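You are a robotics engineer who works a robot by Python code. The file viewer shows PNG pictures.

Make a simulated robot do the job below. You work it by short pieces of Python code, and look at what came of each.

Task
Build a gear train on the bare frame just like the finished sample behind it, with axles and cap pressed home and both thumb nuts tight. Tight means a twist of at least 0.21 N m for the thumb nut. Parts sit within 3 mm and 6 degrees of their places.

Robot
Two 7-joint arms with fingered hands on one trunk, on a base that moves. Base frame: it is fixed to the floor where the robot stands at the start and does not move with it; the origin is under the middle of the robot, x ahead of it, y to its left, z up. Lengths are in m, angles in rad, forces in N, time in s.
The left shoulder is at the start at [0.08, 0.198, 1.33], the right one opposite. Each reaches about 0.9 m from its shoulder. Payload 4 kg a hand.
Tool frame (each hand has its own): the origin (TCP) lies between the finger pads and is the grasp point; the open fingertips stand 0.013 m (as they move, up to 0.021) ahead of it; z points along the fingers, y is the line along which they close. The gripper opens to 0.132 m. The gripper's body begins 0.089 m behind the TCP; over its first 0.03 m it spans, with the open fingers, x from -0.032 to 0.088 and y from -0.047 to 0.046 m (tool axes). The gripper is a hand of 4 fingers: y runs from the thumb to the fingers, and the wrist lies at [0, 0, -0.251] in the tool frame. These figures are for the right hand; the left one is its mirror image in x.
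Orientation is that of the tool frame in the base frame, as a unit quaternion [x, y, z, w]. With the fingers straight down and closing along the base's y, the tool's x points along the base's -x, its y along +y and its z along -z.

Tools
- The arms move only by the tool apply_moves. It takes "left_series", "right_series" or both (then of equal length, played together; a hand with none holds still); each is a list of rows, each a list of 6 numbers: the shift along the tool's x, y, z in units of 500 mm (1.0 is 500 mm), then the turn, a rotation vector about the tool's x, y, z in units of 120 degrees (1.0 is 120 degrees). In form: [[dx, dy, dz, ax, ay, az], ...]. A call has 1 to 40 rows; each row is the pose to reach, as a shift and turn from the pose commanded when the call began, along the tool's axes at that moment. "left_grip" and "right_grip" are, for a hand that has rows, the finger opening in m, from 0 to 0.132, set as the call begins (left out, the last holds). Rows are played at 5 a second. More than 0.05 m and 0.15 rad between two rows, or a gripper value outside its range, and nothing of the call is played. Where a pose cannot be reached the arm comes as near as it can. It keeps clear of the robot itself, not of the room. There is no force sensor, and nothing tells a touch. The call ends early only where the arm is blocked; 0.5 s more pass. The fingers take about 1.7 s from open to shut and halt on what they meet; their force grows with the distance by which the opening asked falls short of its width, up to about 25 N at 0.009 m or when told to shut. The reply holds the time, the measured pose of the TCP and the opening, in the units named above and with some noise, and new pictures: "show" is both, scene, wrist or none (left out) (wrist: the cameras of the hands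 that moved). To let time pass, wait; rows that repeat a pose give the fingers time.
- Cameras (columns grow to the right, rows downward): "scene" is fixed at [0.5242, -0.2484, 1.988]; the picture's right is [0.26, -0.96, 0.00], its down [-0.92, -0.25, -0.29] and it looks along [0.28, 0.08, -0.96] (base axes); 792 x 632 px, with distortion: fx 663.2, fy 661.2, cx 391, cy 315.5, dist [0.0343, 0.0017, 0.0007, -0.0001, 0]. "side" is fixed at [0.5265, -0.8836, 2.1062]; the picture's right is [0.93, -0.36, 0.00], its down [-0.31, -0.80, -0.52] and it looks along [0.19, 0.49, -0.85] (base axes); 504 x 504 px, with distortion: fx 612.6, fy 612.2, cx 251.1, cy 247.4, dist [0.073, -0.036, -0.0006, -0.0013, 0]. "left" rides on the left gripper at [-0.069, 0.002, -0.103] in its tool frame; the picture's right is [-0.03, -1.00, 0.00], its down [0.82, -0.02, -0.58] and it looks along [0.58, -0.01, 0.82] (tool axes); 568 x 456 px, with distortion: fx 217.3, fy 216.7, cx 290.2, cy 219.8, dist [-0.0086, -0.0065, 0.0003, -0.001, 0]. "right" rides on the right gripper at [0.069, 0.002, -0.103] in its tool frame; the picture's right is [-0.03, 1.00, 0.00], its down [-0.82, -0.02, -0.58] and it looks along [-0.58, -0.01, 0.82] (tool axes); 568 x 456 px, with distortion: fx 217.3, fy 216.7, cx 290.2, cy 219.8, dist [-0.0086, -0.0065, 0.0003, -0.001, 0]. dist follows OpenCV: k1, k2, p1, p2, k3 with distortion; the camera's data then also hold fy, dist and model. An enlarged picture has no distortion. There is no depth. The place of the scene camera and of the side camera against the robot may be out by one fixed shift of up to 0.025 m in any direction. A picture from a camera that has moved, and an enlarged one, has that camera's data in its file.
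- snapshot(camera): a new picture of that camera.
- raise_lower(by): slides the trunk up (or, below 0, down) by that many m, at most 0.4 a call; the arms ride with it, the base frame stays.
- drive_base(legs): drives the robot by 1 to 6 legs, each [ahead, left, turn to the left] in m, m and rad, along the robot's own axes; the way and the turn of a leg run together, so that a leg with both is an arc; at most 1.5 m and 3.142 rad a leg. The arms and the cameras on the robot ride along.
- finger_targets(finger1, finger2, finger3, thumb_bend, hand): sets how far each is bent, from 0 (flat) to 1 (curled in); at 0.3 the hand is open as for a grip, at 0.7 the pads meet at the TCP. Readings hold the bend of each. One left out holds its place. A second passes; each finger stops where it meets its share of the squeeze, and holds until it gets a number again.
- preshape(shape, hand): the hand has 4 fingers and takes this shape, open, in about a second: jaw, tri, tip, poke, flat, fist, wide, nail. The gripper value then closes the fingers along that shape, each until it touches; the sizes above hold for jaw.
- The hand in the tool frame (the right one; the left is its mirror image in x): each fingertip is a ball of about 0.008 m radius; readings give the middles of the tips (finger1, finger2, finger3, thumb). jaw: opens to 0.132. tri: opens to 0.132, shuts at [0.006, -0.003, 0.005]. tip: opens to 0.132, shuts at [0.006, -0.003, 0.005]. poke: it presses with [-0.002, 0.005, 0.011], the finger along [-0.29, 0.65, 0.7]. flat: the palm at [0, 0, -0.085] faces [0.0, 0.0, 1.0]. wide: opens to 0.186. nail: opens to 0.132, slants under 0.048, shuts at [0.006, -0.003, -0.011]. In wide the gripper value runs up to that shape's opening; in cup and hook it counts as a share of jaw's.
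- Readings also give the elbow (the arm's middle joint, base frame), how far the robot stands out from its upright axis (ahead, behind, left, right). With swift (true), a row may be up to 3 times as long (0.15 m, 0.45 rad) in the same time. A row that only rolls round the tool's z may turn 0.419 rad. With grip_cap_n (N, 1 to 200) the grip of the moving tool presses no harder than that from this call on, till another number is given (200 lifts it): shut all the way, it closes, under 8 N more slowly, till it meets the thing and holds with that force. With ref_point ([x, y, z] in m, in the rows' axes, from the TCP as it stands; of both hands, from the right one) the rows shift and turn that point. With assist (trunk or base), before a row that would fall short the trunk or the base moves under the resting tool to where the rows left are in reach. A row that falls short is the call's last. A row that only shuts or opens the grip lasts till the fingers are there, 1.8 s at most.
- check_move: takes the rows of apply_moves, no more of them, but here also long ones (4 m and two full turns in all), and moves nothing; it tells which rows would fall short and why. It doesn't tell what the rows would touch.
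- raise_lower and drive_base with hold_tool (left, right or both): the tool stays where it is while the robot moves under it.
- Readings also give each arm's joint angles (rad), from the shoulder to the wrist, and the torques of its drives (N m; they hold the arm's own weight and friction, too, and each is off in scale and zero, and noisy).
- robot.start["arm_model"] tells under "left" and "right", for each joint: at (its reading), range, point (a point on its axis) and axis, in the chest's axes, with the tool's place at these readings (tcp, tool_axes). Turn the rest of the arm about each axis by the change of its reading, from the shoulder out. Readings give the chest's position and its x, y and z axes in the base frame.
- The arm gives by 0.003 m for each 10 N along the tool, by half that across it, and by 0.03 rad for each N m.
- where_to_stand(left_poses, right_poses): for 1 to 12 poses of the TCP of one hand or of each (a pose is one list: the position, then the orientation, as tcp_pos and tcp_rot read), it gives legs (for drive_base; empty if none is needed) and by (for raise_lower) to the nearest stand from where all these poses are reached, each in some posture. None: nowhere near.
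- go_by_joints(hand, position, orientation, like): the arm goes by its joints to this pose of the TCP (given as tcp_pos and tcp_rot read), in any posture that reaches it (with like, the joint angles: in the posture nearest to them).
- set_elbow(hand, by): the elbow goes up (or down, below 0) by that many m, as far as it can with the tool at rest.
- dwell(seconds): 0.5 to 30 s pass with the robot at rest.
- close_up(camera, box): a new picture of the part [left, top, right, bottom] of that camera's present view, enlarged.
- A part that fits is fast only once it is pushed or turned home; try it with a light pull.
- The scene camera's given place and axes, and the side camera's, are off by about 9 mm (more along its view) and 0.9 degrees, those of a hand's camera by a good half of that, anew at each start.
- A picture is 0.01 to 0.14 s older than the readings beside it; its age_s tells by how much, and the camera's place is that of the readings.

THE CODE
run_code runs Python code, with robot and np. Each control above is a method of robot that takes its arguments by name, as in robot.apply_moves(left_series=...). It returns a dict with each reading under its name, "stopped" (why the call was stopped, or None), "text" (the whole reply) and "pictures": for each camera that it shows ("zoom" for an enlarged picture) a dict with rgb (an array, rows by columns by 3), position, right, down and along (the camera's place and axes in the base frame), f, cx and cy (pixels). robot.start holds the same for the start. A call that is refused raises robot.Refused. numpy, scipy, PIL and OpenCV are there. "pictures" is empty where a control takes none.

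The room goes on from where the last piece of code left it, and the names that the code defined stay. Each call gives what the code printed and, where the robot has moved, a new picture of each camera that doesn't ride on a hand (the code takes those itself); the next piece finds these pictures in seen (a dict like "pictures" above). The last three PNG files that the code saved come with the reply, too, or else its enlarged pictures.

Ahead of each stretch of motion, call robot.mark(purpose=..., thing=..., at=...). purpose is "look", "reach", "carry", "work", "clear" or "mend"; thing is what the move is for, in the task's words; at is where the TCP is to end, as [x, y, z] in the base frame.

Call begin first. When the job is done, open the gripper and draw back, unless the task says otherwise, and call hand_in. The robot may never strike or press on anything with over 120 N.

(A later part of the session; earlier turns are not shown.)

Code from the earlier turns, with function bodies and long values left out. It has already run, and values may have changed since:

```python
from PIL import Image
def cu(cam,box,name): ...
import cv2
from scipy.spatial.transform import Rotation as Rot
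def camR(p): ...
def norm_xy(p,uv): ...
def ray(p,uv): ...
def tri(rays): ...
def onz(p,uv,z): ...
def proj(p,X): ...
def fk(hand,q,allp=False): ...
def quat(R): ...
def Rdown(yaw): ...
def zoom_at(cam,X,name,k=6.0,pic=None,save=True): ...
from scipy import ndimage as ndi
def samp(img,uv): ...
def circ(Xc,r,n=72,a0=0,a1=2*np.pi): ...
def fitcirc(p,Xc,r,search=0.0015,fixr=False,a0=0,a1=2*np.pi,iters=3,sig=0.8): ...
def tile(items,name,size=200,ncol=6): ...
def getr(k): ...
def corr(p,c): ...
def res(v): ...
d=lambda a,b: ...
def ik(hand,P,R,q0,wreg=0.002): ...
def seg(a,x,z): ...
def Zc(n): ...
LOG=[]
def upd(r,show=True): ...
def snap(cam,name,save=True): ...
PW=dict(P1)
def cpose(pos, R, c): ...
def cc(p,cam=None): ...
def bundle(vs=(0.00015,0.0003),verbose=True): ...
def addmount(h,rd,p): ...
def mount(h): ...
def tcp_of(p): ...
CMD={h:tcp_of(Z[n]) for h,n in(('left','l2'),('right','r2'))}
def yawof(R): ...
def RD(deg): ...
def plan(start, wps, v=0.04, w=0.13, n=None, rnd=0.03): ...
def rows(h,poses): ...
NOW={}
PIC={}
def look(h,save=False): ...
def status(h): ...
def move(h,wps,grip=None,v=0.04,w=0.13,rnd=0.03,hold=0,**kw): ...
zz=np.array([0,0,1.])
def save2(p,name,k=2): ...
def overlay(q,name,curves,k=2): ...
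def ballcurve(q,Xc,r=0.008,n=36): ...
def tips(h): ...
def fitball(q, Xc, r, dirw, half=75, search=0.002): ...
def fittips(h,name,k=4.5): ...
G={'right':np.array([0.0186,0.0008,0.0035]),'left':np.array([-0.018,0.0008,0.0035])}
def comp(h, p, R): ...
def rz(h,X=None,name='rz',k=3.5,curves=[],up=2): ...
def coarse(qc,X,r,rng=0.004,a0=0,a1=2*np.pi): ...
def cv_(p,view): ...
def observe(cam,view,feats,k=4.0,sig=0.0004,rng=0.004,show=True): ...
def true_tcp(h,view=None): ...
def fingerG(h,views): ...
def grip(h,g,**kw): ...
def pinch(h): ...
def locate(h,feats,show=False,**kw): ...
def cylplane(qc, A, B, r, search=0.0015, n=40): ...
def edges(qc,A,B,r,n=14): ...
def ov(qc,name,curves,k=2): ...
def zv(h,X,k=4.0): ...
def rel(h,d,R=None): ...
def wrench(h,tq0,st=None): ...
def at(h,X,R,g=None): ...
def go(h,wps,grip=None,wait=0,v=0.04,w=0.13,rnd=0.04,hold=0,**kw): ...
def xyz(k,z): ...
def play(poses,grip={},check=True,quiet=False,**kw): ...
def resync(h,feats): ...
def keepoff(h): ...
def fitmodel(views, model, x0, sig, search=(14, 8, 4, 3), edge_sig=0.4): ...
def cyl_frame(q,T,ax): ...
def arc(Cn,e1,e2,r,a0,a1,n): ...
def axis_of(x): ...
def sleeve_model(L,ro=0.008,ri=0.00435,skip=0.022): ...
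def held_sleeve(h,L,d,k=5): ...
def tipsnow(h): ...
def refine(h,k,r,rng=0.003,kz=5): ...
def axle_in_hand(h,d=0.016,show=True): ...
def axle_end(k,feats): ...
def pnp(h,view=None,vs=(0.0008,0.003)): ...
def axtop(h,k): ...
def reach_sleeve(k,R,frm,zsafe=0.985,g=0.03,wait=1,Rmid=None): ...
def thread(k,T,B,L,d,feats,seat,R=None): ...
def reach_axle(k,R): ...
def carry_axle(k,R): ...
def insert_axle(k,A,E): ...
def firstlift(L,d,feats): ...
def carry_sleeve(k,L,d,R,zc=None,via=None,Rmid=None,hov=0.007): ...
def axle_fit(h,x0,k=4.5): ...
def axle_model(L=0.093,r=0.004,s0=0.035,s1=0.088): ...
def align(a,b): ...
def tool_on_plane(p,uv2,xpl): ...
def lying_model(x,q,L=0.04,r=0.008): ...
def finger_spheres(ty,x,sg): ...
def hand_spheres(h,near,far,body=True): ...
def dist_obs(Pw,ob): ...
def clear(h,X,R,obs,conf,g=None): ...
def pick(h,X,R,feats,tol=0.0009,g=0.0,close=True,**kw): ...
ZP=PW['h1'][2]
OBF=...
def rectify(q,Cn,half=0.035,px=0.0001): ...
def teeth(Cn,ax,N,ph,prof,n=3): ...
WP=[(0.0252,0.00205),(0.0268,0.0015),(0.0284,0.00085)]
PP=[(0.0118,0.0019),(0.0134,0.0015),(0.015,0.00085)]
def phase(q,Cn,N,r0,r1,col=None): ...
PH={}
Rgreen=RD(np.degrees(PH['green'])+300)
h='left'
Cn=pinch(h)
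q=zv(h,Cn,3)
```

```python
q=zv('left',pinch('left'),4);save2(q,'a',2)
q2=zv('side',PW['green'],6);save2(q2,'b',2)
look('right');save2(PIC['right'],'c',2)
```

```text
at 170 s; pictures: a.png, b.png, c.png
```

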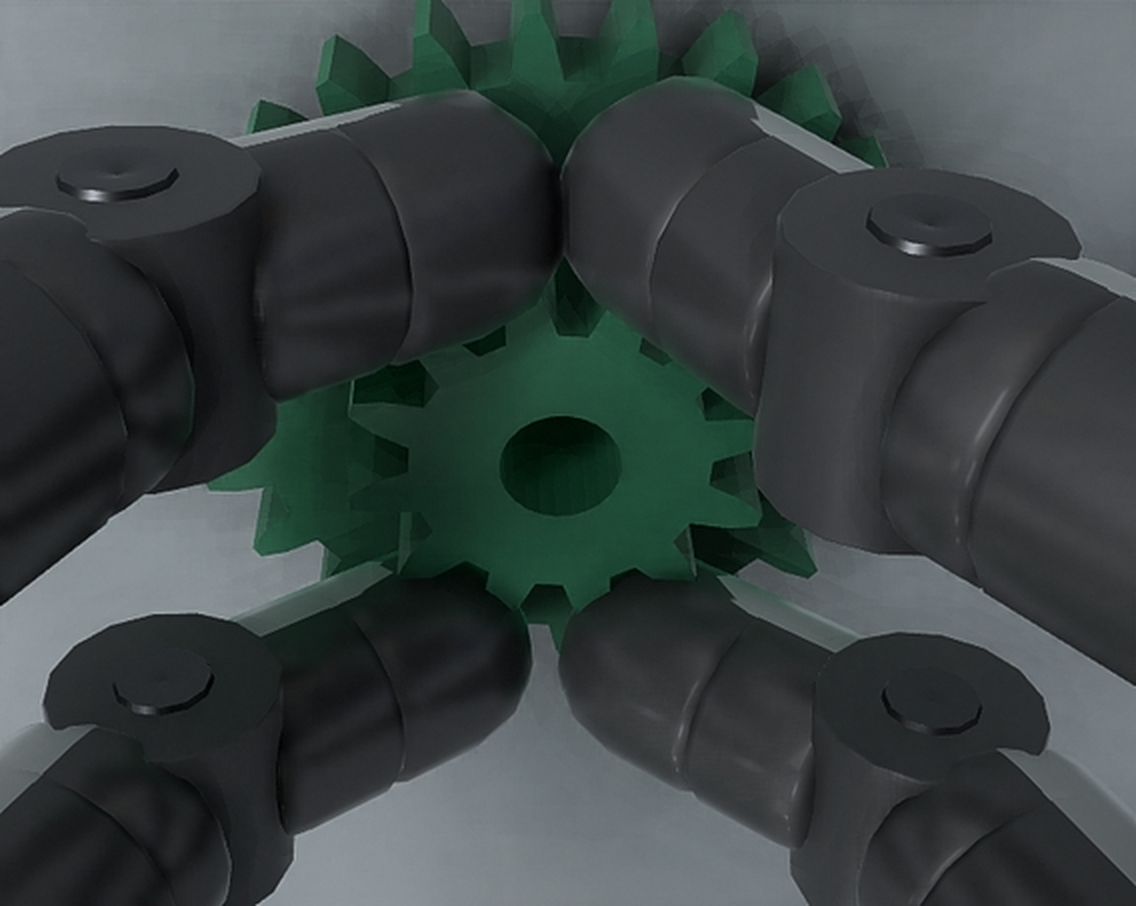

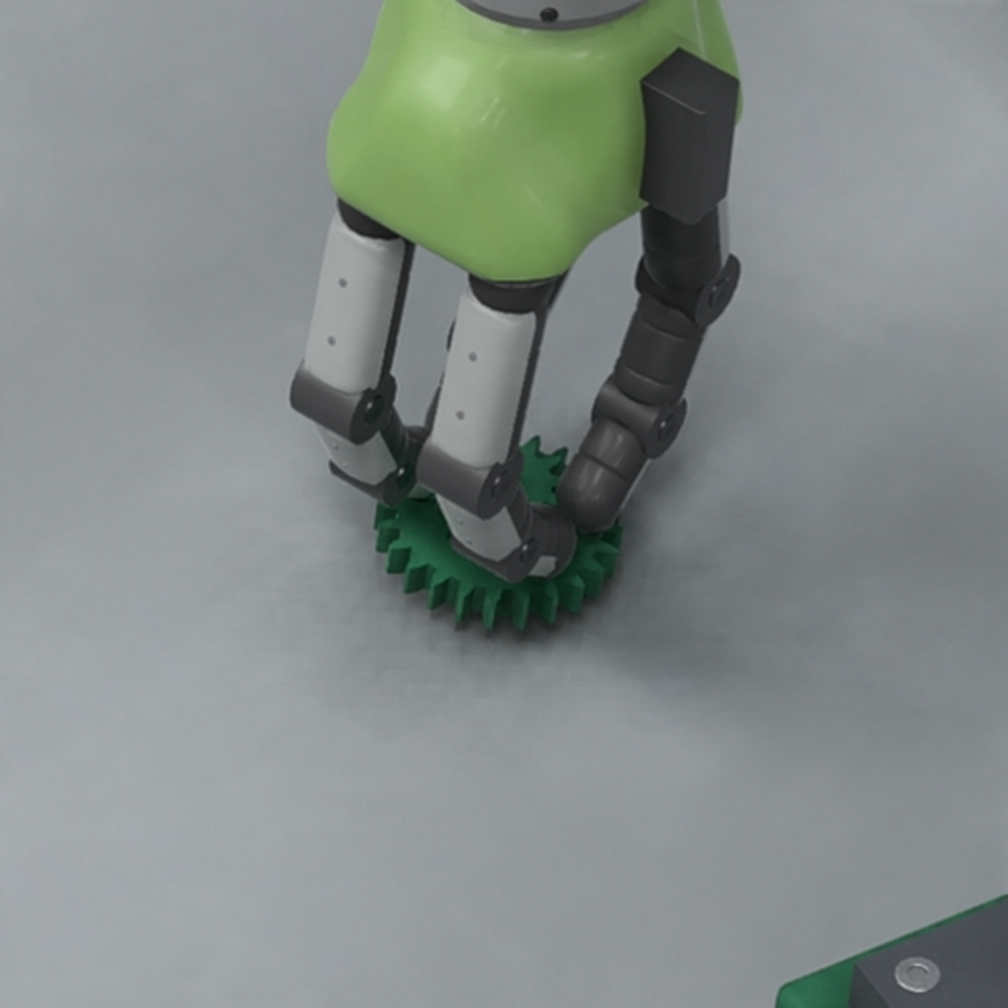

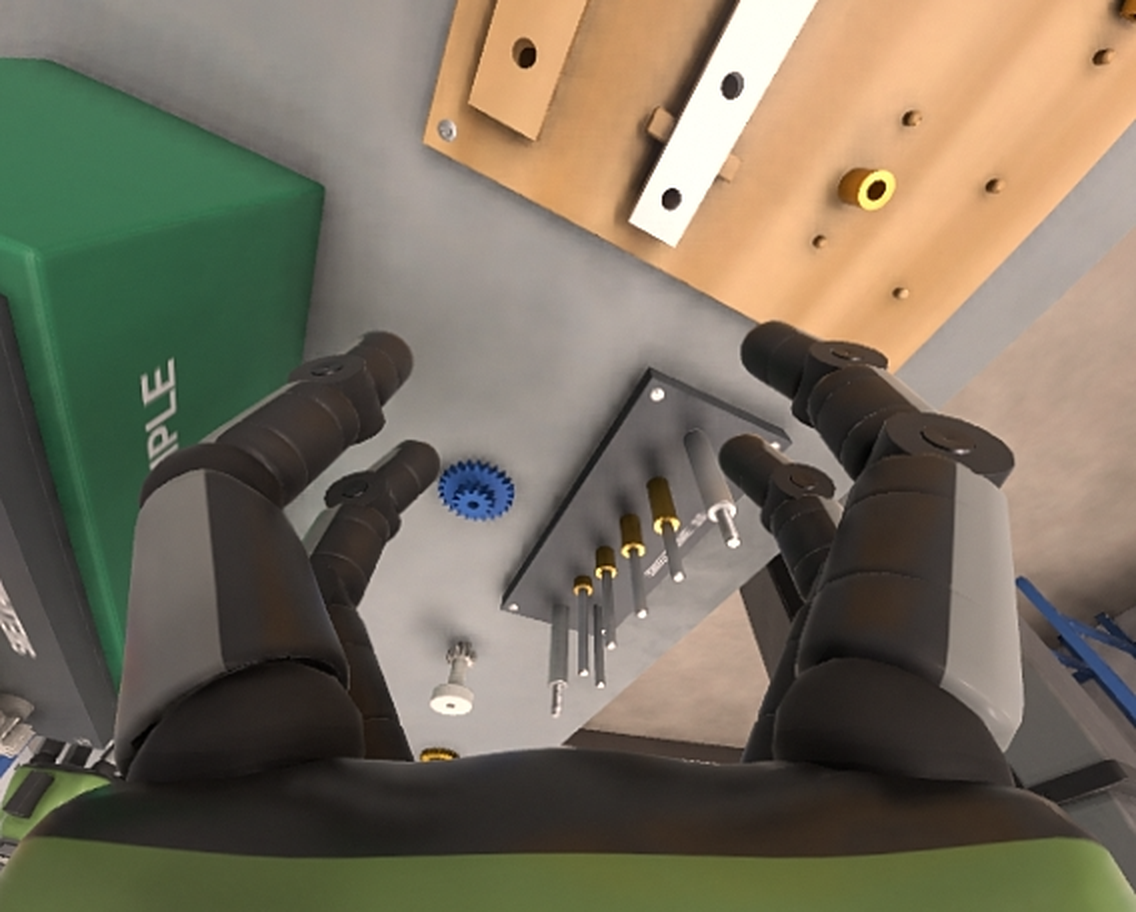

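```python
COL={'green':lambda I:(I[...,1]>1.25*I[...,0]+3)&(I[...,1]>1.08*I[...,2]),
     'yellow':lambda I:(I[...,0]>1.6*I[...,2]+5)&(I[...,1]>1.3*I[...,2]+3),
     'blue':lambda I:(I[...,2]>1.35*I[...,0]+3)&(I[...,2]>1.15*I[...,1]),
     'red':lambda I:(I[...,0]>1.6*I[...,1]+5)&(I[...,0]>1.6*I[...,2]+5)}
def gear_curves(x):
    T=x[:3];ax=axis_of(x);e1=np.array([1,0,0.])-ax*ax[0];e1/=np.linalg.norm(e1);e2=np.cross(ax,e1)
    out=[arc(T,e1,e2,0.00435,a,a+np.pi/3,8) for a in np.arange(6)*np.pi/3]
    out+=teeth(T-0.011*ax,ax,24,x[5]+np.radians(7.5),WP)+teeth(T,ax,12,x[5],PP)
    return out
def fit_gear(views,col,x0,sig=(0.002,0.002,0.002,0.05,0.05,0.1),hide=None,search=(8,5,3,3),name='zg'):
    x=np.array(x0,float)
    for rep in range(2):
        keep={}
        for q in views:
            M=ndi.binary_closing(COL[col](ndi.gaussian_filter(q['rgb'].astype(float),(1,1,0))),iterations=1);Dm=ndi.distance_transform_edt(~M);ks=[]
            T=x[:3];ax=axis_of(x);cs=gear_curves(x)
            for i,c in enumerate(cs):
                uv=proj(q,c)
                if uv.min()<10 or uv[:,0].max()>q['rgb'].shape[1]-10 or uv[:,1].max()>q['rgb'].shape[0]-10:continue
                if i>=6:
                    j=6+((i-6)//2)*2;mid=proj(q,(cs[j]+cs[j+1])/2)
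                    if mid.min()<1 or mid[:,0].max()>q['rgb'].shape[1]-2 or mid[:,1].max()>q['rgb'].shape[0]-2:continue
                    if Dm[np.round(mid[:,1]).astype(int),np.round(mid[:,0]).astype(int)].max()>1.5:continue
                if 6<=i<54: # hidden behind the pinion?
                    d=q['position']-c[1];t=0.011/(d@ax);P=c[1]+np.outer(np.linspace(0,t,6),d)-T;P-=np.outer(P@ax,ax)
                    if np.linalg.norm(P,axis=1).min()<0.016:continue
                if hide is not None and hide(i):continue
                ks.append(i)
            keep[id(q)]=ks
        m=lambda x,q:[c for i,c in enumerate(gear_curves(x)) if i in keep[id(q)]]
        x,e=fitmodel(views,m,x,np.array(sig),search=search if rep==0 else (4,3))
    for j,q in enumerate(views):ov(q,name+str(j),[np.vstack(m(x,q))])
    print(col,'top',x[:3].round(4),'tilt deg',np.degrees(x[3:5]).round(2),'phase %.1f'%((np.degrees(x[5])+15)%30-15),'res',round(e,2),[len(k) for k in keep.values()]);return x
h='left';q=zv(h,pinch(h),3)
T=coarse(q,pinch(h),0.00435,0.003)
for d in (-18.5,11.5):
    x=fit_gear([q],'green',np.r_[T,0,0,PH['green']+np.radians(d)]);print((x[:3]-pinch(h))*1000)
```

```text
green top [1.1292 0.2741 0.8771] tilt deg [ 3.04 -2.  ] phase 10.9 res 0.23 [30]
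[ 0.7238 -0.1298 -0.0144]
green top [1.1292 0.2741 0.8771] tilt deg [ 3.04 -2.  ] phase 10.9 res 0.23 [30]
[ 0.7238 -0.1298 -0.0144]
at 170 s; pictures: zg0.png
```

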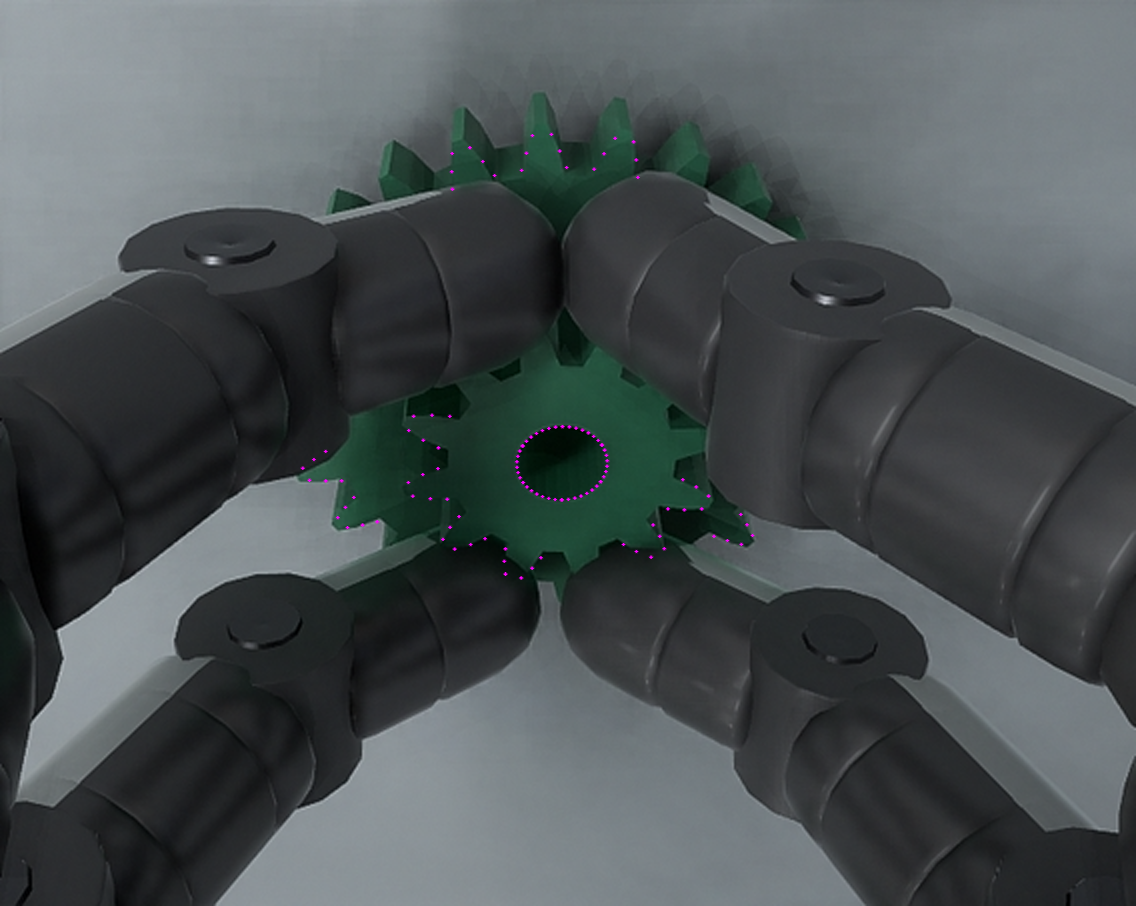

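```python
def ingrip(h,x):
    P,R=NOW[h];G[h]=R.T@(x[:3]-P);AX[h]=R.T@axis_of(x);DPH[h]=np.degrees(x[5])-yawof(R);keepoff(h)
    print('in tool',(G[h]*1000).round(2),'axis',np.degrees(AX[h][:2]).round(2),'dph %.1f'%((DPH[h]+15)%30-15))
AX={};DPH={}
ingrip('left',x)
def Rlev(h,yaw):
    R=RD(yaw);return align(R@AX[h],zz)@R
ob={k:v for k,v in OBF.items() if k not in('a1','b1')}
for yaw in (290,294,298,302,306):
    R=Rlev('left',yaw);print(yaw,[clear('left',xyz('h1',ZP+z),R,ob,[(7.5,7.5)]) for z in(0.09,0.07,0.05,0.03)],clear('left',xyz('h1',ZP+0.03),R,ob,[(20,20)]),clear('left',xyz('h1',ZP+0.06),R,ob,[(20,20)]))
```

```text
in tool [ 0.96 -0.07  2.01] axis [ 3.3  -1.66] dph 12.3
290 [(np.float64(12.3), 'a2'), (np.float64(6.2), 'pin'), (np.float64(-0.7), 'pin'), (np.float64(-0.7), 'pin')] (np.float64(4.4), 'pin') (np.float64(4.4), 'pin')
294 [(np.float64(12.0), 'a2'), (np.float64(6.7), 'pin'), (np.float64(1.2), 'pin'), (np.float64(1.2), 'pin')] (np.float64(6.0), 'pin') (np.float64(6.0), 'pin')
298 [(np.float64(11.8), 'a2'), (np.float64(7.4), 'pin'), (np.float64(3.3), 'pin'), (np.float64(3.3), 'pin')] (np.float64(7.6), 'pin') (np.float64(7.6), 'pin')
302 [(np.float64(11.8), 'a2'), (np.float64(6.3), 'a2'), (np.float64(2.4), 'postL'), (np.float64(2.4), 'postL')] (np.float64(6.2), 'postL') (np.float64(7.1), 'a2')
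306 [(np.float64(11.9), 'a2'), (np.float64(4.6), 'a2'), (np.float64(1.0), 'postL'), (np.float64(1.0), 'postL')] (np.float64(3.4), 'postL') (np.float64(5.6), 'a2')
at 170 s; pictures: none, as the robot has not moved
```

```python
h='left';R=Rlev(h,299.5);pn=pinch(h)
robot.mark(purpose='carry',thing='green gear',at=list(at(h,xyz('h1',ZP+0.03),R)[0]))
go(h,[at(h,pn+0.05*zz,CMD[h][1]),at(h,[1.0,0.16,0.995],R),at(h,xyz('h1',0.998),R),at(h,xyz('h1',0.9484+0.028),R)],v=0.035,rnd=0.05);tipsnow(h)
save2(PIC[h],'L',2)
```

```text
left l97 tcp [ 0.819  -0.1074  0.9765] yaw 299.35 err mm [-3.7 -1.1 -0.7] mrad [-0.8 -3.7 -1.6] grip 0.0054 q [-0.646, -0.59, 0.773, 1.836, 2.117, 2.546, 0.134] tq [-0.38, 2.74, 7.97, 5.2, 0.04, -0.13, 0.08]
175.0 0.0054 [0.73, 0.71, 0.7, 0.69] [[-18.4, 3.2, 1.5], [18.0, 5.3, 2.7], [18.4, -8.2, 3.6], [-19.0, -5.6, 2.2]]
at 175 s; pictures: scene, side, L.png
```

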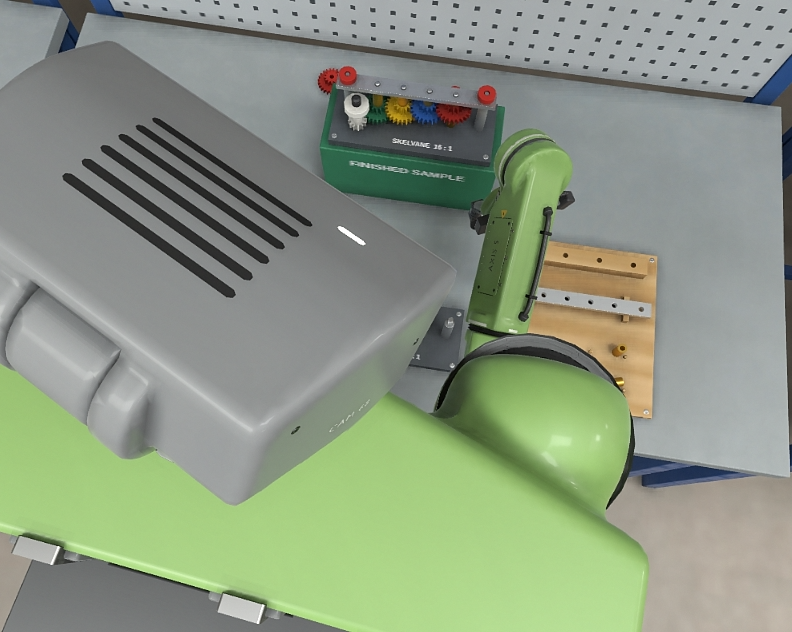

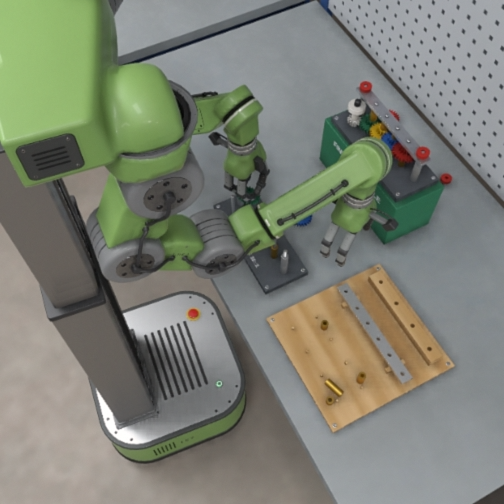

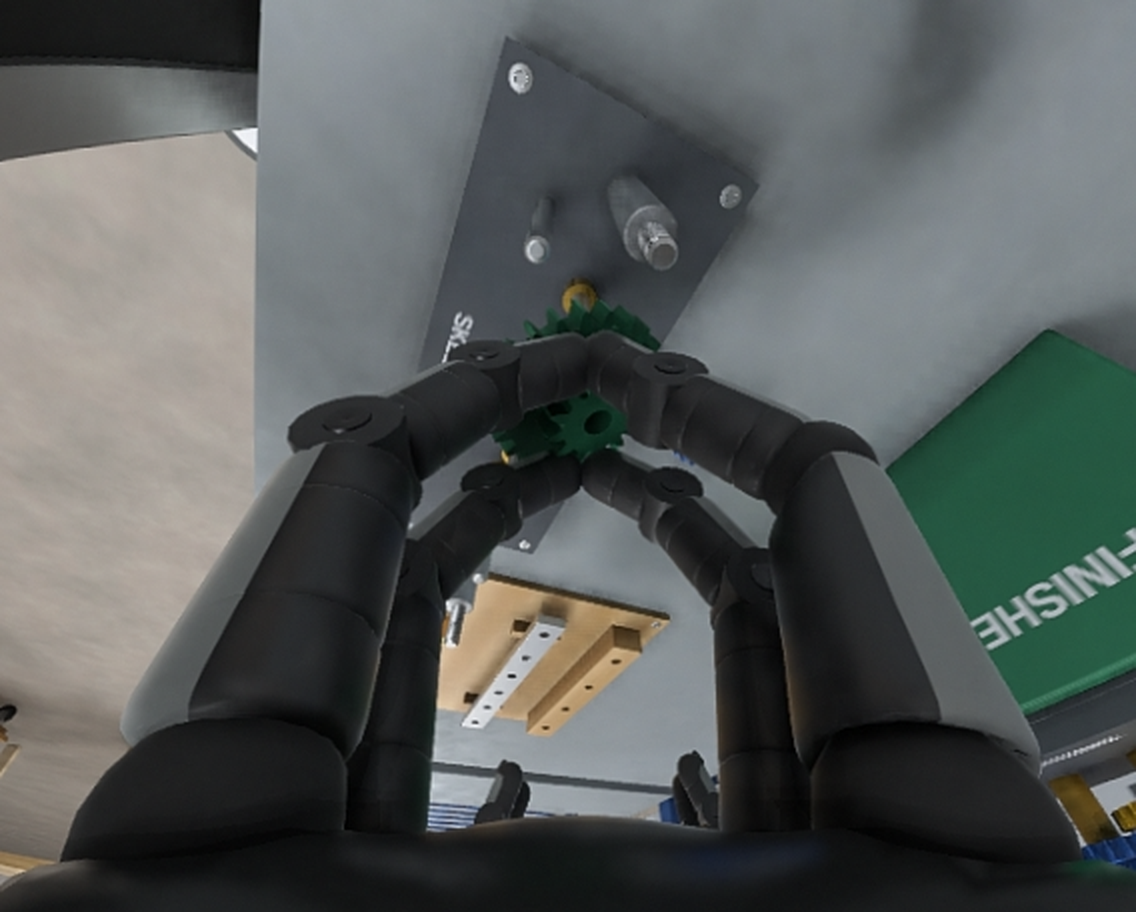

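```python
h='left'
locate(h,['f_sFL','f_sBL','postL','f_sBR','br1','br6'],show=False);keepoff(h)
q=zv(h,pinch(h),3);save2(q,'a',2)
look('right');locate('right',['f_sBR','f_sBL','blue','br1','br2','sB','b_sBL','t4','t3'])
q2=zv('right',pinch(h),4);save2(q2,'b',2)
q3=zv('side',pinch(h),6);save2(q3,'c',2)
```

```text
{'f_sFL': (-0.4, 0.4), 'f_sBL': (-0.5, 0.4), 'postL': (-1.0, 0.5), 'f_sBR': (-0.7, 0.8), 'br1': (-0.8, 0.7)}
pnp l97 5 [ 0.96  1.23  0.03  1.96 -2.7  -2.48] res 0.8
true [ 0.8199 -0.1077  0.9772] yaw 299.38 tilt [ 53. -37.]
{'f_sBR': (-1.4, -1.6), 'blue': (-1.4, -1.2), 'br1': (-1.3, -1.7), 'br2': (-1.2, -1.8), 'sB': (-1.4, -1.9), 'b_sBL': (-1.1, -1.6), 't4': (-2.5, -0.9), 't3': (-2.7, -0.5)}
pnp r98 8 [-1.9   0.88  1.17  2.68 -0.46  0.84] res 3.5
true [ 0.9607 -0.3199  1.0009] yaw 304.00 tilt [ 2.6 -1.8]
at 175 s; pictures: a.png, b.png, c.png
```

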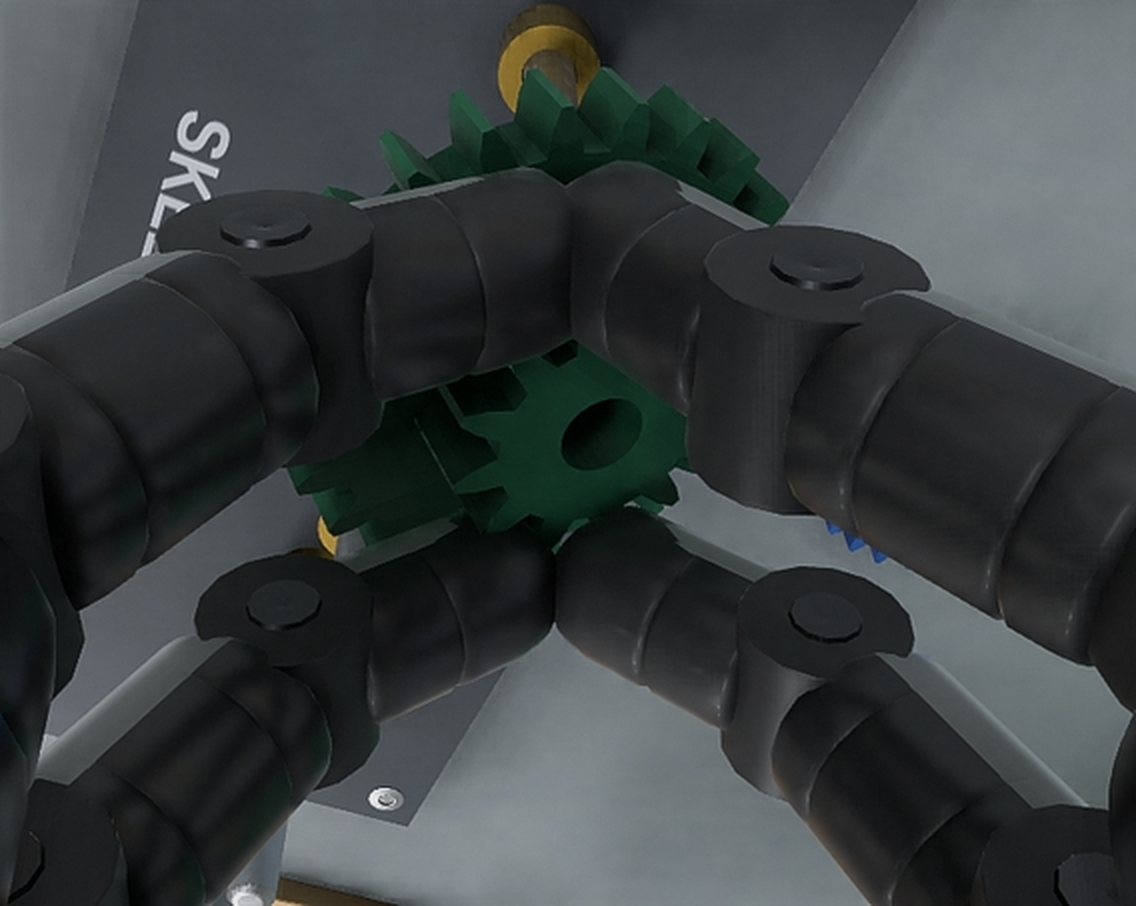

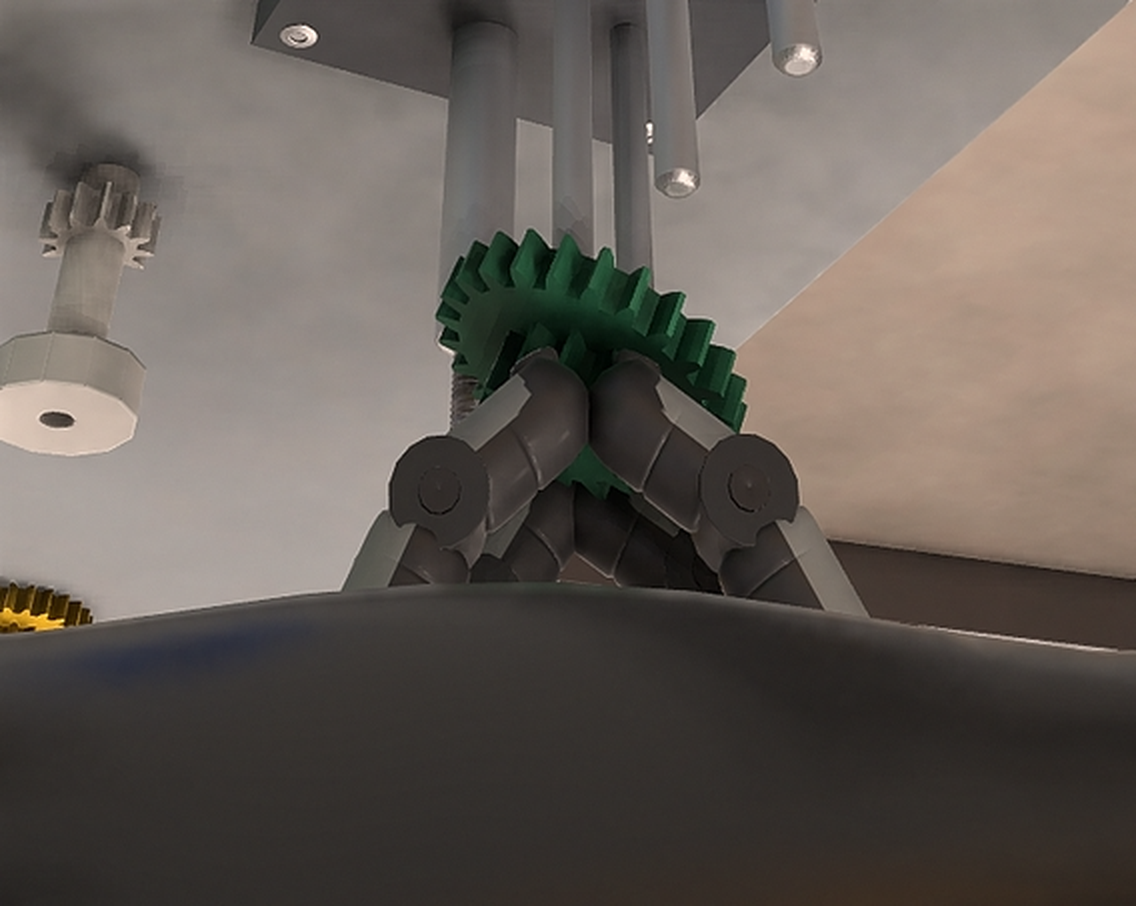

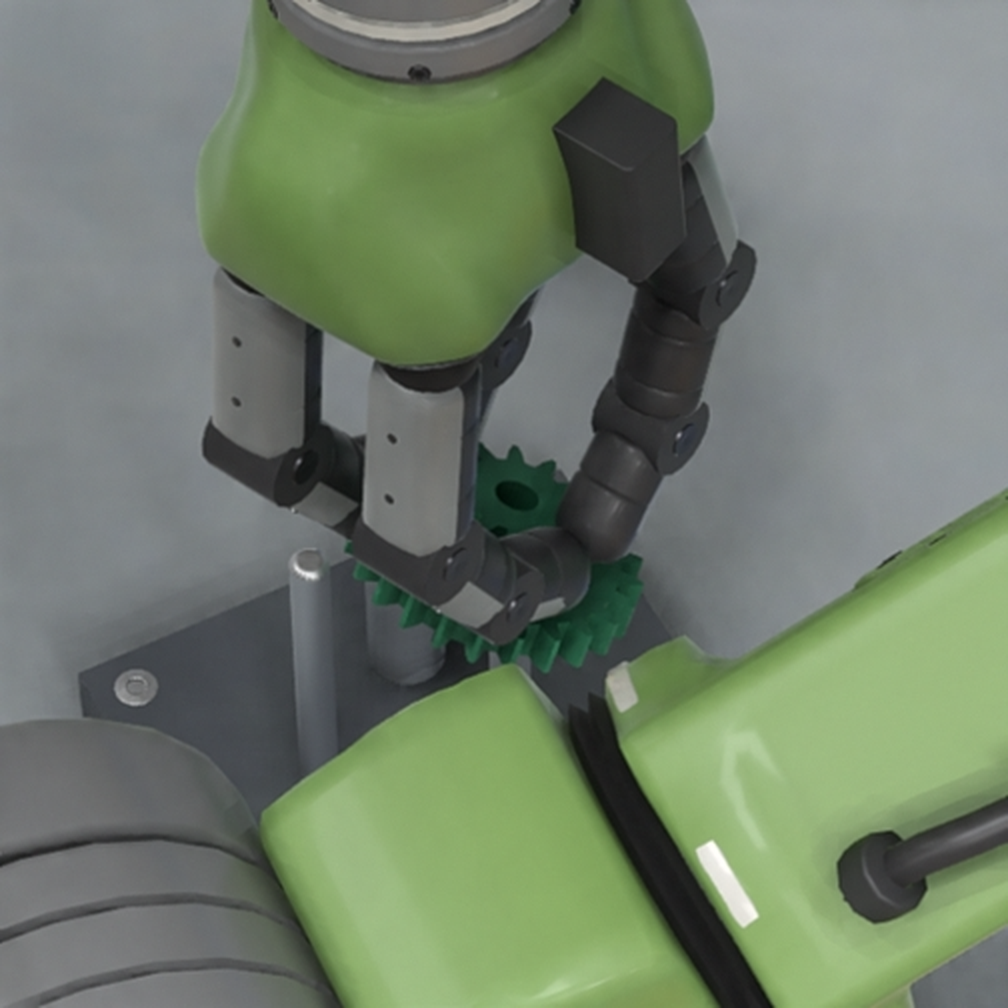

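```python
last=None
for l in LOG:
    if 'right_fingertips' in l and l['right_grip_width']<0.02:
        s=(np.array(l['right_fingertips'])[:,1]*1000).round(0).tolist()
        if s!=last:print(l['time'],l['right_grip_width'],s,end=' | ')
        last=s
print()
h='left';ql=zv(h,pinch(h),3);qr=zv('right',pinch(h),4)
# hand-picked bore centre in the left zoom and side zoom
P,R=NOW[h]
T=onz(ql,np.array([601,434])/2,pinch(h)[2]-0.001);print(T,R.T@(T-P))
best=None
for tx in(-10,0,10):
  for ty in (20,28):
    axx=R@np.array([np.tan(np.radians(tx)),-np.tan(np.radians(ty)),-1]);axx/=axx[2]
    cs=gear_curves(np.r_[T,axx[:2],0.2])
    if tx==10 and ty==28:
        ov(ql,'a',[np.vstack(cs)]);ov(qr,'b',[np.vstack(cs)])
```

```text
13.5 0.0009 [11.0, 6.0, -6.0, -10.0] | 16.4 0.0003 [9.0, 5.0, -6.0, -8.0] | 19.2 0.0018 [10.0, 5.0, -5.0, -6.0] | 20.4 0.0014 [10.0, 5.0, -5.0, -8.0] | 34.2 0.0102 [14.0, 8.0, -6.0, -17.0] | 37.8 0.0 [4.0, 4.0, -4.0, -5.0] | 42.7 0.0087 [15.0, 8.0, -8.0, -15.0] | 43.3 0.0071 [14.0, 6.0, -6.0, -13.0] | 44.0 0.0061 [14.0, 6.0, -6.0, -12.0] | 47.2 0.0074 [14.0, 6.0, -6.0, -14.0] | 49.9 0.0048 [14.0, 6.0, -6.0, -13.0] | 58.6 0.0031 [8.0, 5.0, -5.0, -8.0] | 60.2 0.019 [18.0, 15.0, -17.0, -18.0] | 61.9 0.0042 [9.0, 8.0, -5.0, -12.0] | 62.7 0.003 [9.0, 7.0, -5.0, -12.0] | 69.0 0.004 [9.0, 8.0, -5.0, -12.0] | 70.3 0.0041 [8.0, 7.0, -4.0, -10.0] | 77.2 0.009 [14.0, 9.0, -9.0, -15.0] | 81.1 0.0073 [13.0, 6.0, -6.0, -13.0] | 93.4 0.0043 [11.0, 8.0, -7.0, -12.0] | 98.8 0.0034 [8.0, 6.0, -6.0, -10.0] | 101.2 0.0021 [8.0, 6.0, -5.0, -8.0] | 101.8 0.0022 [8.0, 6.0, -5.0, -10.0] | 108.1 0.0079 [16.0, 8.0, -8.0, -15.0] | 109.2 0.0087 [16.0, 6.0, -7.0, -13.0] | 113.4 0.0086 [15.0, 6.0, -7.0, -13.0] | 115.0 0.0086 [16.0, 6.0, -7.0, -13.0] | 124.6 0.0137 [20.0, 36.0, -36.0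, -10.0] | 125.7 0.0067 [13.0, 36.0, -36.0, -9.0] | 127.0 0.0064 [13.0, 36.0, -36.0, -8.0] | 135.4 0.0039 [15.0, 36.0, -36.0, -3.0] | 136.9 0.0041 [16.0, 36.0, -36.0, -2.0] | 137.6 0.0043 [15.0, 36.0, -36.0, -2.0] | 147.4 0.0084 [16.0, 7.0, -7.0, -16.0] | 148.5 0.0071 [15.0, 6.0, -7.0, -14.0] | 149.4 0.0125 [15.0, 9.0, -10.0, -14.0] | 
[ 0.8238 -0.1064  0.9742] [ 0.0005 -0.004   0.0031]
at 175 s; pictures: a.png, b.png
```

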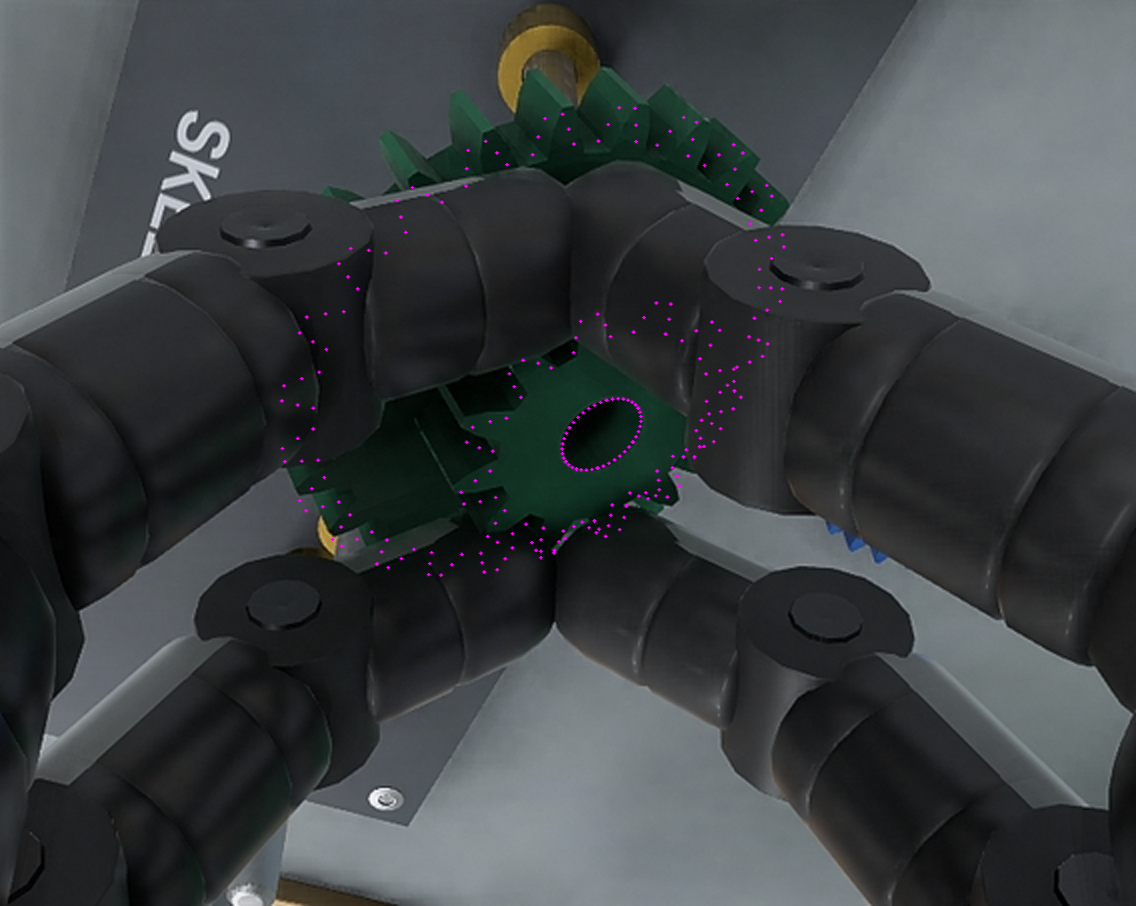

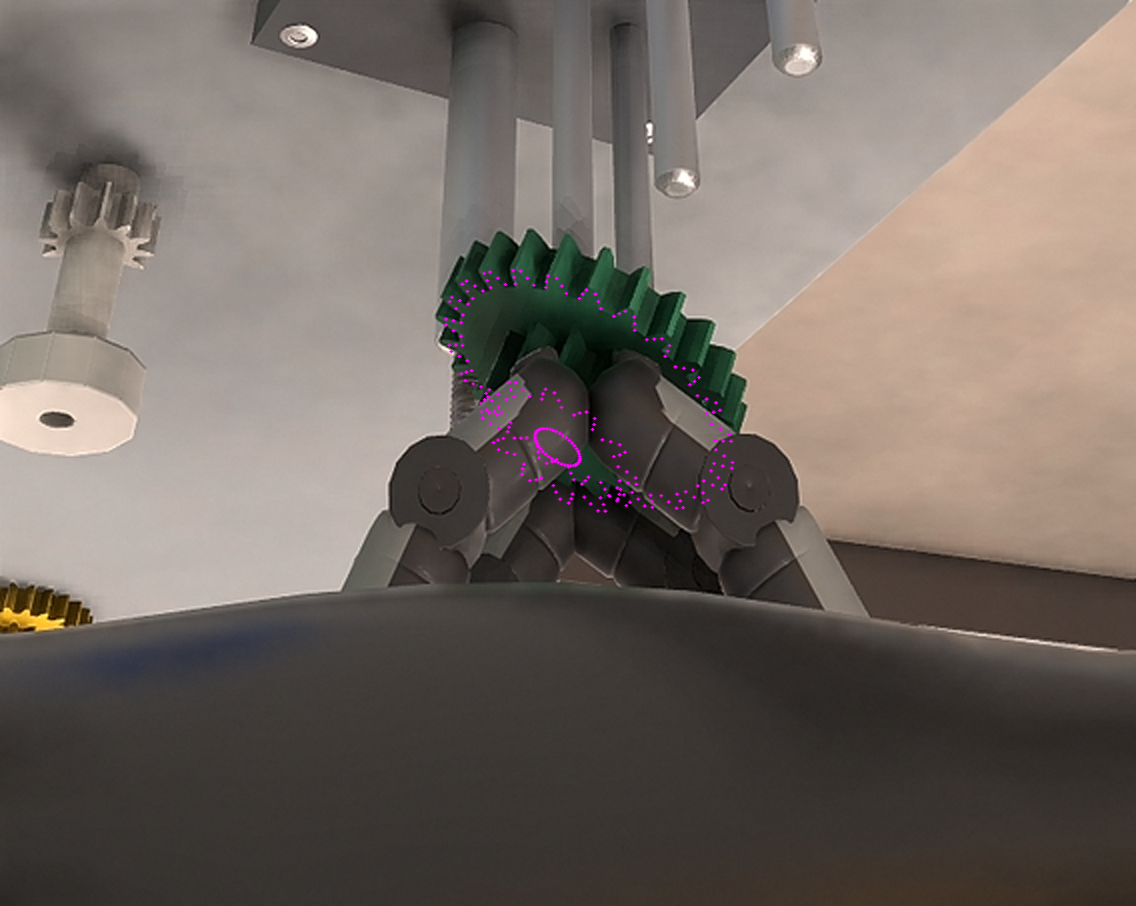

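```python
from scipy.optimize import minimize
def prof2d(N,ph,prof):
    P=[]
    for i in range(N):
        a=ph+2*np.pi*i/N;d=np.array([np.cos(a),np.sin(a)]);t=np.array([-d[1],d[0]])
        P+=[r*d-w*t for r,w in prof]+[r*d+w*t for r,w in prof[::-1]]
    return np.array(P)
WF=[(0.0242,0.00225)]+WP+[(0.029,0.00055)];PF=[(0.0107,0.0019)]+PP+[(0.0154,0.0006)]
def gframe(x):
    ax=axis_of(x);e1=np.array([1,0,0.])-ax*ax[0];e1/=np.linalg.norm(e1);return x[:3],e1,np.cross(ax,e1),ax
def gear_sil(q,x,th=0.008,ss=2):
    T,e1,e2,ax=gframe(x);H,W=q['rgb'].shape[:2];im=np.zeros((H*ss,W*ss),np.uint8)
    for P,z0,z1 in((prof2d(24,x[5]+np.radians(7.5),WF),-0.011,-0.011-th),(prof2d(12,x[5],PF),0,-0.011)):
        X=T+np.outer(P[:,0],e1)+np.outer(P[:,1],e2);a=np.round(((proj(q,X+z0*ax)+0.5)*ss-0.5)*16).astype(np.int32);b=np.round(((proj(q,X+z1*ax)+0.5)*ss-0.5)*16).astype(np.int32)
        cv2.fillPoly(im,[a],255,cv2.LINE_8,4);cv2.fillPoly(im,[b],255,cv2.LINE_8,4)
        Q=np.stack([a,np.roll(a,1,0),np.roll(b,1,0),b],1)
        for qq in Q:cv2.fillConvexPoly(im,qq,255,cv2.LINE_8,4)
    return cv2.resize(im,(W,H),interpolation=cv2.INTER_AREA)/255.
def masks(q,col,roi):
    I=ndi.gaussian_filter(q['rgb'].astype(float),(0.7,0.7,0));M=COL[col](I);return M
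Ml=masks(ql,'green',None);Mr=masks(qr,'green',None)
def polym(q,pts):
    m=np.zeros(q['rgb'].shape[:2],np.uint8);cv2.fillPoly(m,[(np.array(pts)/2).astype(np.int32)],1);return m>0
# regions free of fingers
Vl=polym(ql,[(300,20),(850,20),(850,215),(790,225),(640,155),(540,160),(370,200),(300,180)])|polym(ql,[(250,500),(290,475),(370,450),(420,520),(345,560),(250,540)])
Vr=polym(qr,[(380,180),(800,180),(800,420),(745,425),(660,355),(620,340),(540,340),(470,400),(420,400)])
def cost(v,blur):
    x=np.r_[v[:3]/1000,v[3:6]/40];c=0
    for q,M,V in((ql,Ml,Vl),(qr,Mr,Vr)):
        S=gear_sil(q,x,v[6]/1000);D=(S-M)*V+np.minimum(S-M,0)*(~V);c+=(cv2.GaussianBlur(D,(0,0),blur)**2).sum()
    T,e1,e2,ax=gframe(x);u=proj(ql,T)[0];c+=30*((u-np.array([601,434])/2+0.25)**2).sum();return c
res=[]
for ph in np.radians([0,4,8,12]):
    v0=np.r_[(T-0.001*zz)*1000,axx[:2]*40,ph*40,8];res.append((cost(v0,2),v0))
v=min(res,key=lambda r:r[0])[1];print([round(r[0]) for r in res])
import time;t0=time.time()
for blur in(2,0.7):
    o=minimize(cost,v,args=(blur,),method='Nelder-Mead',options=dict(initial_simplex=np.vstack([v,v+np.eye(7)*(1.0 if blur>1 else 0.3)]),maxfev=350));v=o.x;print(o.fun,v.round(2),time.time()-t0)
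xg=np.r_[v[:3]/1000,v[3:6]/40]
def showsil(q,x,name,th=0.008):
    S=gear_sil(q,x,th);cs,_=cv2.findContours((cv2.resize(S,None,fx=2,fy=2)>0.5).astype(np.uint8),cv2.RETR_EXTERNAL,cv2.CHAIN_APPROX_NONE)
    ov(q,name,[np.vstack(gear_curves(x))]);im=np.array(Image.open(name+'.png'));cv2.drawContours(im,cs,-1,(0,255,255),1);Image.fromarray(im).save(name+'.png')
showsil(ql,xg,'a',v[6]/1000);showsil(qr,xg,'b',v[6]/1000)
print('axis',axis_of(xg),np.degrees(np.arccos(axis_of(xg)[2])),'bottom-axle top',(xg[:3]-0.02*axis_of(xg)-PW['t1'])*1000)
```

```text
[3244, 2816, 1887, 2759]
586.1608112301157 [ 824.12 -106.75  973.42   15.68    5.87    6.29    7.57] 5.288578510284424
1080.5712011049286 [ 824.13 -106.73  973.39   15.75    5.79    6.34    7.54] 9.388450622558594
axis [0.3632 0.1334 0.9221] 22.760336020366786 bottom-axle top [-4.6756 -1.1305  6.5679]
at 175 s; pictures: a.png, b.png
```

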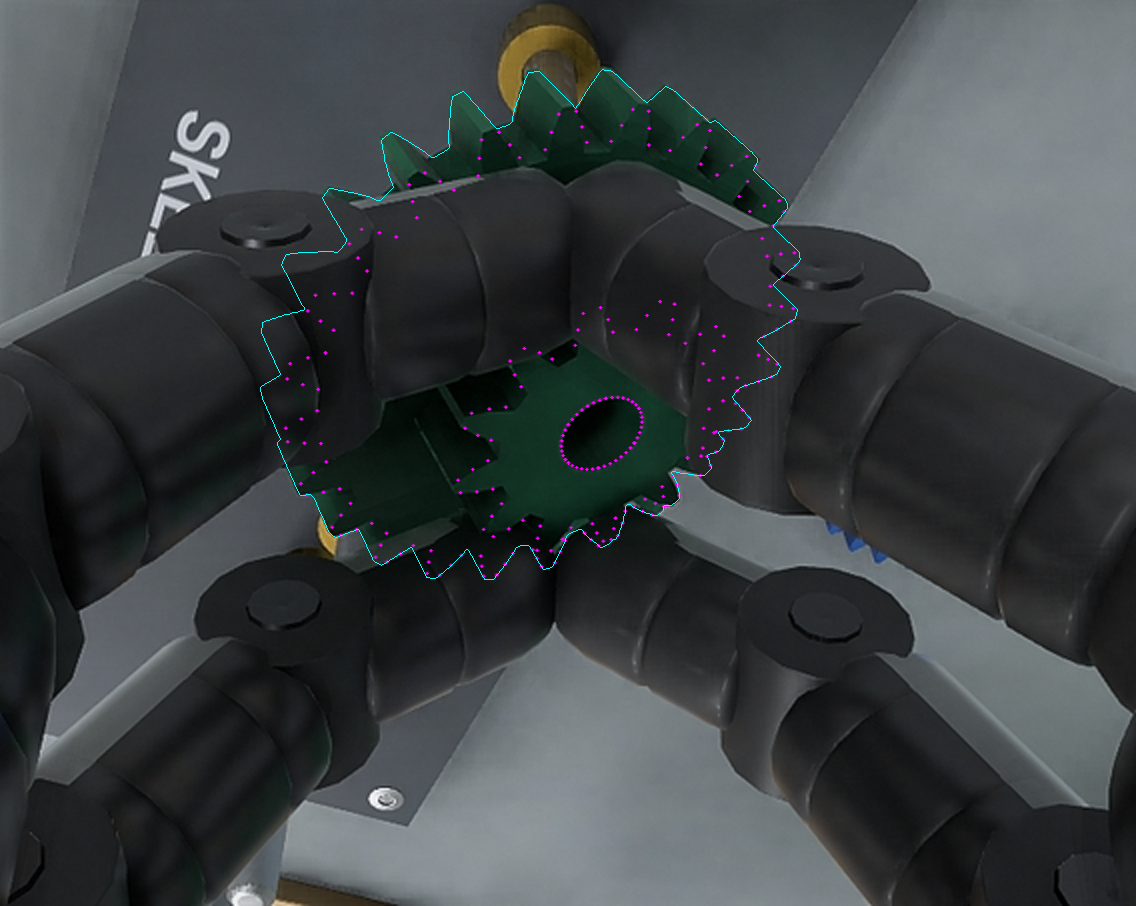

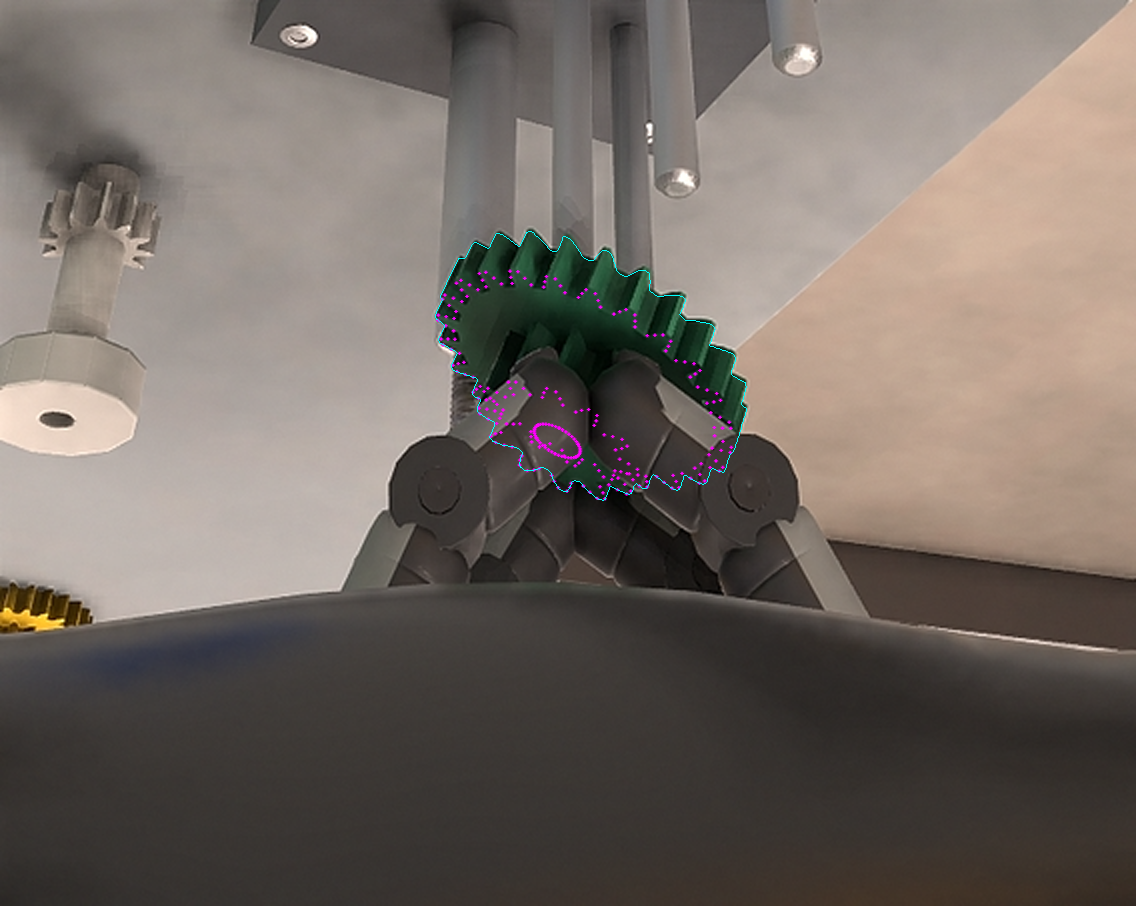

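```python
h='left';ingrip(h,xg)
R0=CMD[h][1];Rt=align(axis_of(xg),zz)@NOW[h][1]
ob={k:v for k,v in OBF.items() if k not in('a1','b1')}
for dy in(-9,-6,-3,0,3,6):
    R=Rot.from_euler('z',dy,degrees=True).as_matrix()@Rt
    print(dy,[clear(h,xyz('h1',ZP+z),R,ob,[(5,7)]) for z in(0.1,0.08,0.06,0.045,0.03)],clear(h,xyz('h1',ZP+0.03),R,ob,[(18,18)]),clear(h,xyz('h1',ZP+0.06),R,ob,[(18,18)]))
ps=plan(CMD[h],[at(h,xyz('h1',0.9484+0.024),Rt),at(h,xyz('h1',ZP+0.03),Rt)])
print(robot.check_move(left_series=[[float(t) for t in r] for r in rows(h,ps)])['text'])
```

```text
in tool [ 0.95 -4.03  3.94] axis [  6.62 -23.35] dph 9.7
-9 [(np.float64(17.4), 'a2'), (np.float64(6.8), 'pin'), (np.float64(0.7), 'pin'), (np.float64(0.7), 'pin'), (np.float64(0.7), 'pin')] (np.float64(3.2), 'studL') (np.float64(4.8), 'pin')
-6 [(np.float64(17.0), 'a2'), (np.float64(7.4), 'pin'), (np.float64(2.7), 'pin'), (np.float64(2.7), 'pin'), (np.float64(2.3), 'studL')] (np.float64(1.9), 'studL') (np.float64(6.0), 'pin')
-3 [(np.float64(16.6), 'a2'), (np.float64(8.0), 'pin'), (np.float64(4.6), 'pin'), (np.float64(3.7), 'studL'), (np.float64(2.1), 'studL')] (np.float64(0.8), 'studL') (np.float64(6.5), 'studL')
0 [(np.float64(16.3), 'a2'), (np.float64(8.1), 'a2'), (np.float64(6.6), 'pin'), (np.float64(3.8), 'studL'), (np.float64(2.2), 'studL')] (np.float64(-0.0), 'studL') (np.float64(5.5), 'studL')
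3 [(np.float64(16.1), 'a2'), (np.float64(7.4), 'a2'), (np.float64(7.4), 'a2'), (np.float64(4.1), 'studL'), (np.float64(2.6), 'studL')] (np.float64(-0.7), 'studL') (np.float64(4.7), 'studL')
6 [(np.float64(16.0), 'a2'), (np.float64(6.6), 'a2'), (np.float64(6.6), 'a2'), (np.float64(4.5), 'studL'), (np.float64(3.1), 'studL')] (np.float64(-1.0), 'studL') (np.float64(4.1), 'studL')
every row is in reach
left fingertips at the last pose, as now bent (base frame): [[0.806, -0.095, 0.896], [0.821, -0.128, 0.898], [0.832, -0.122, 0.903], [0.813, -0.09, 0.899]]
at 175 s; pictures: scene, side
```

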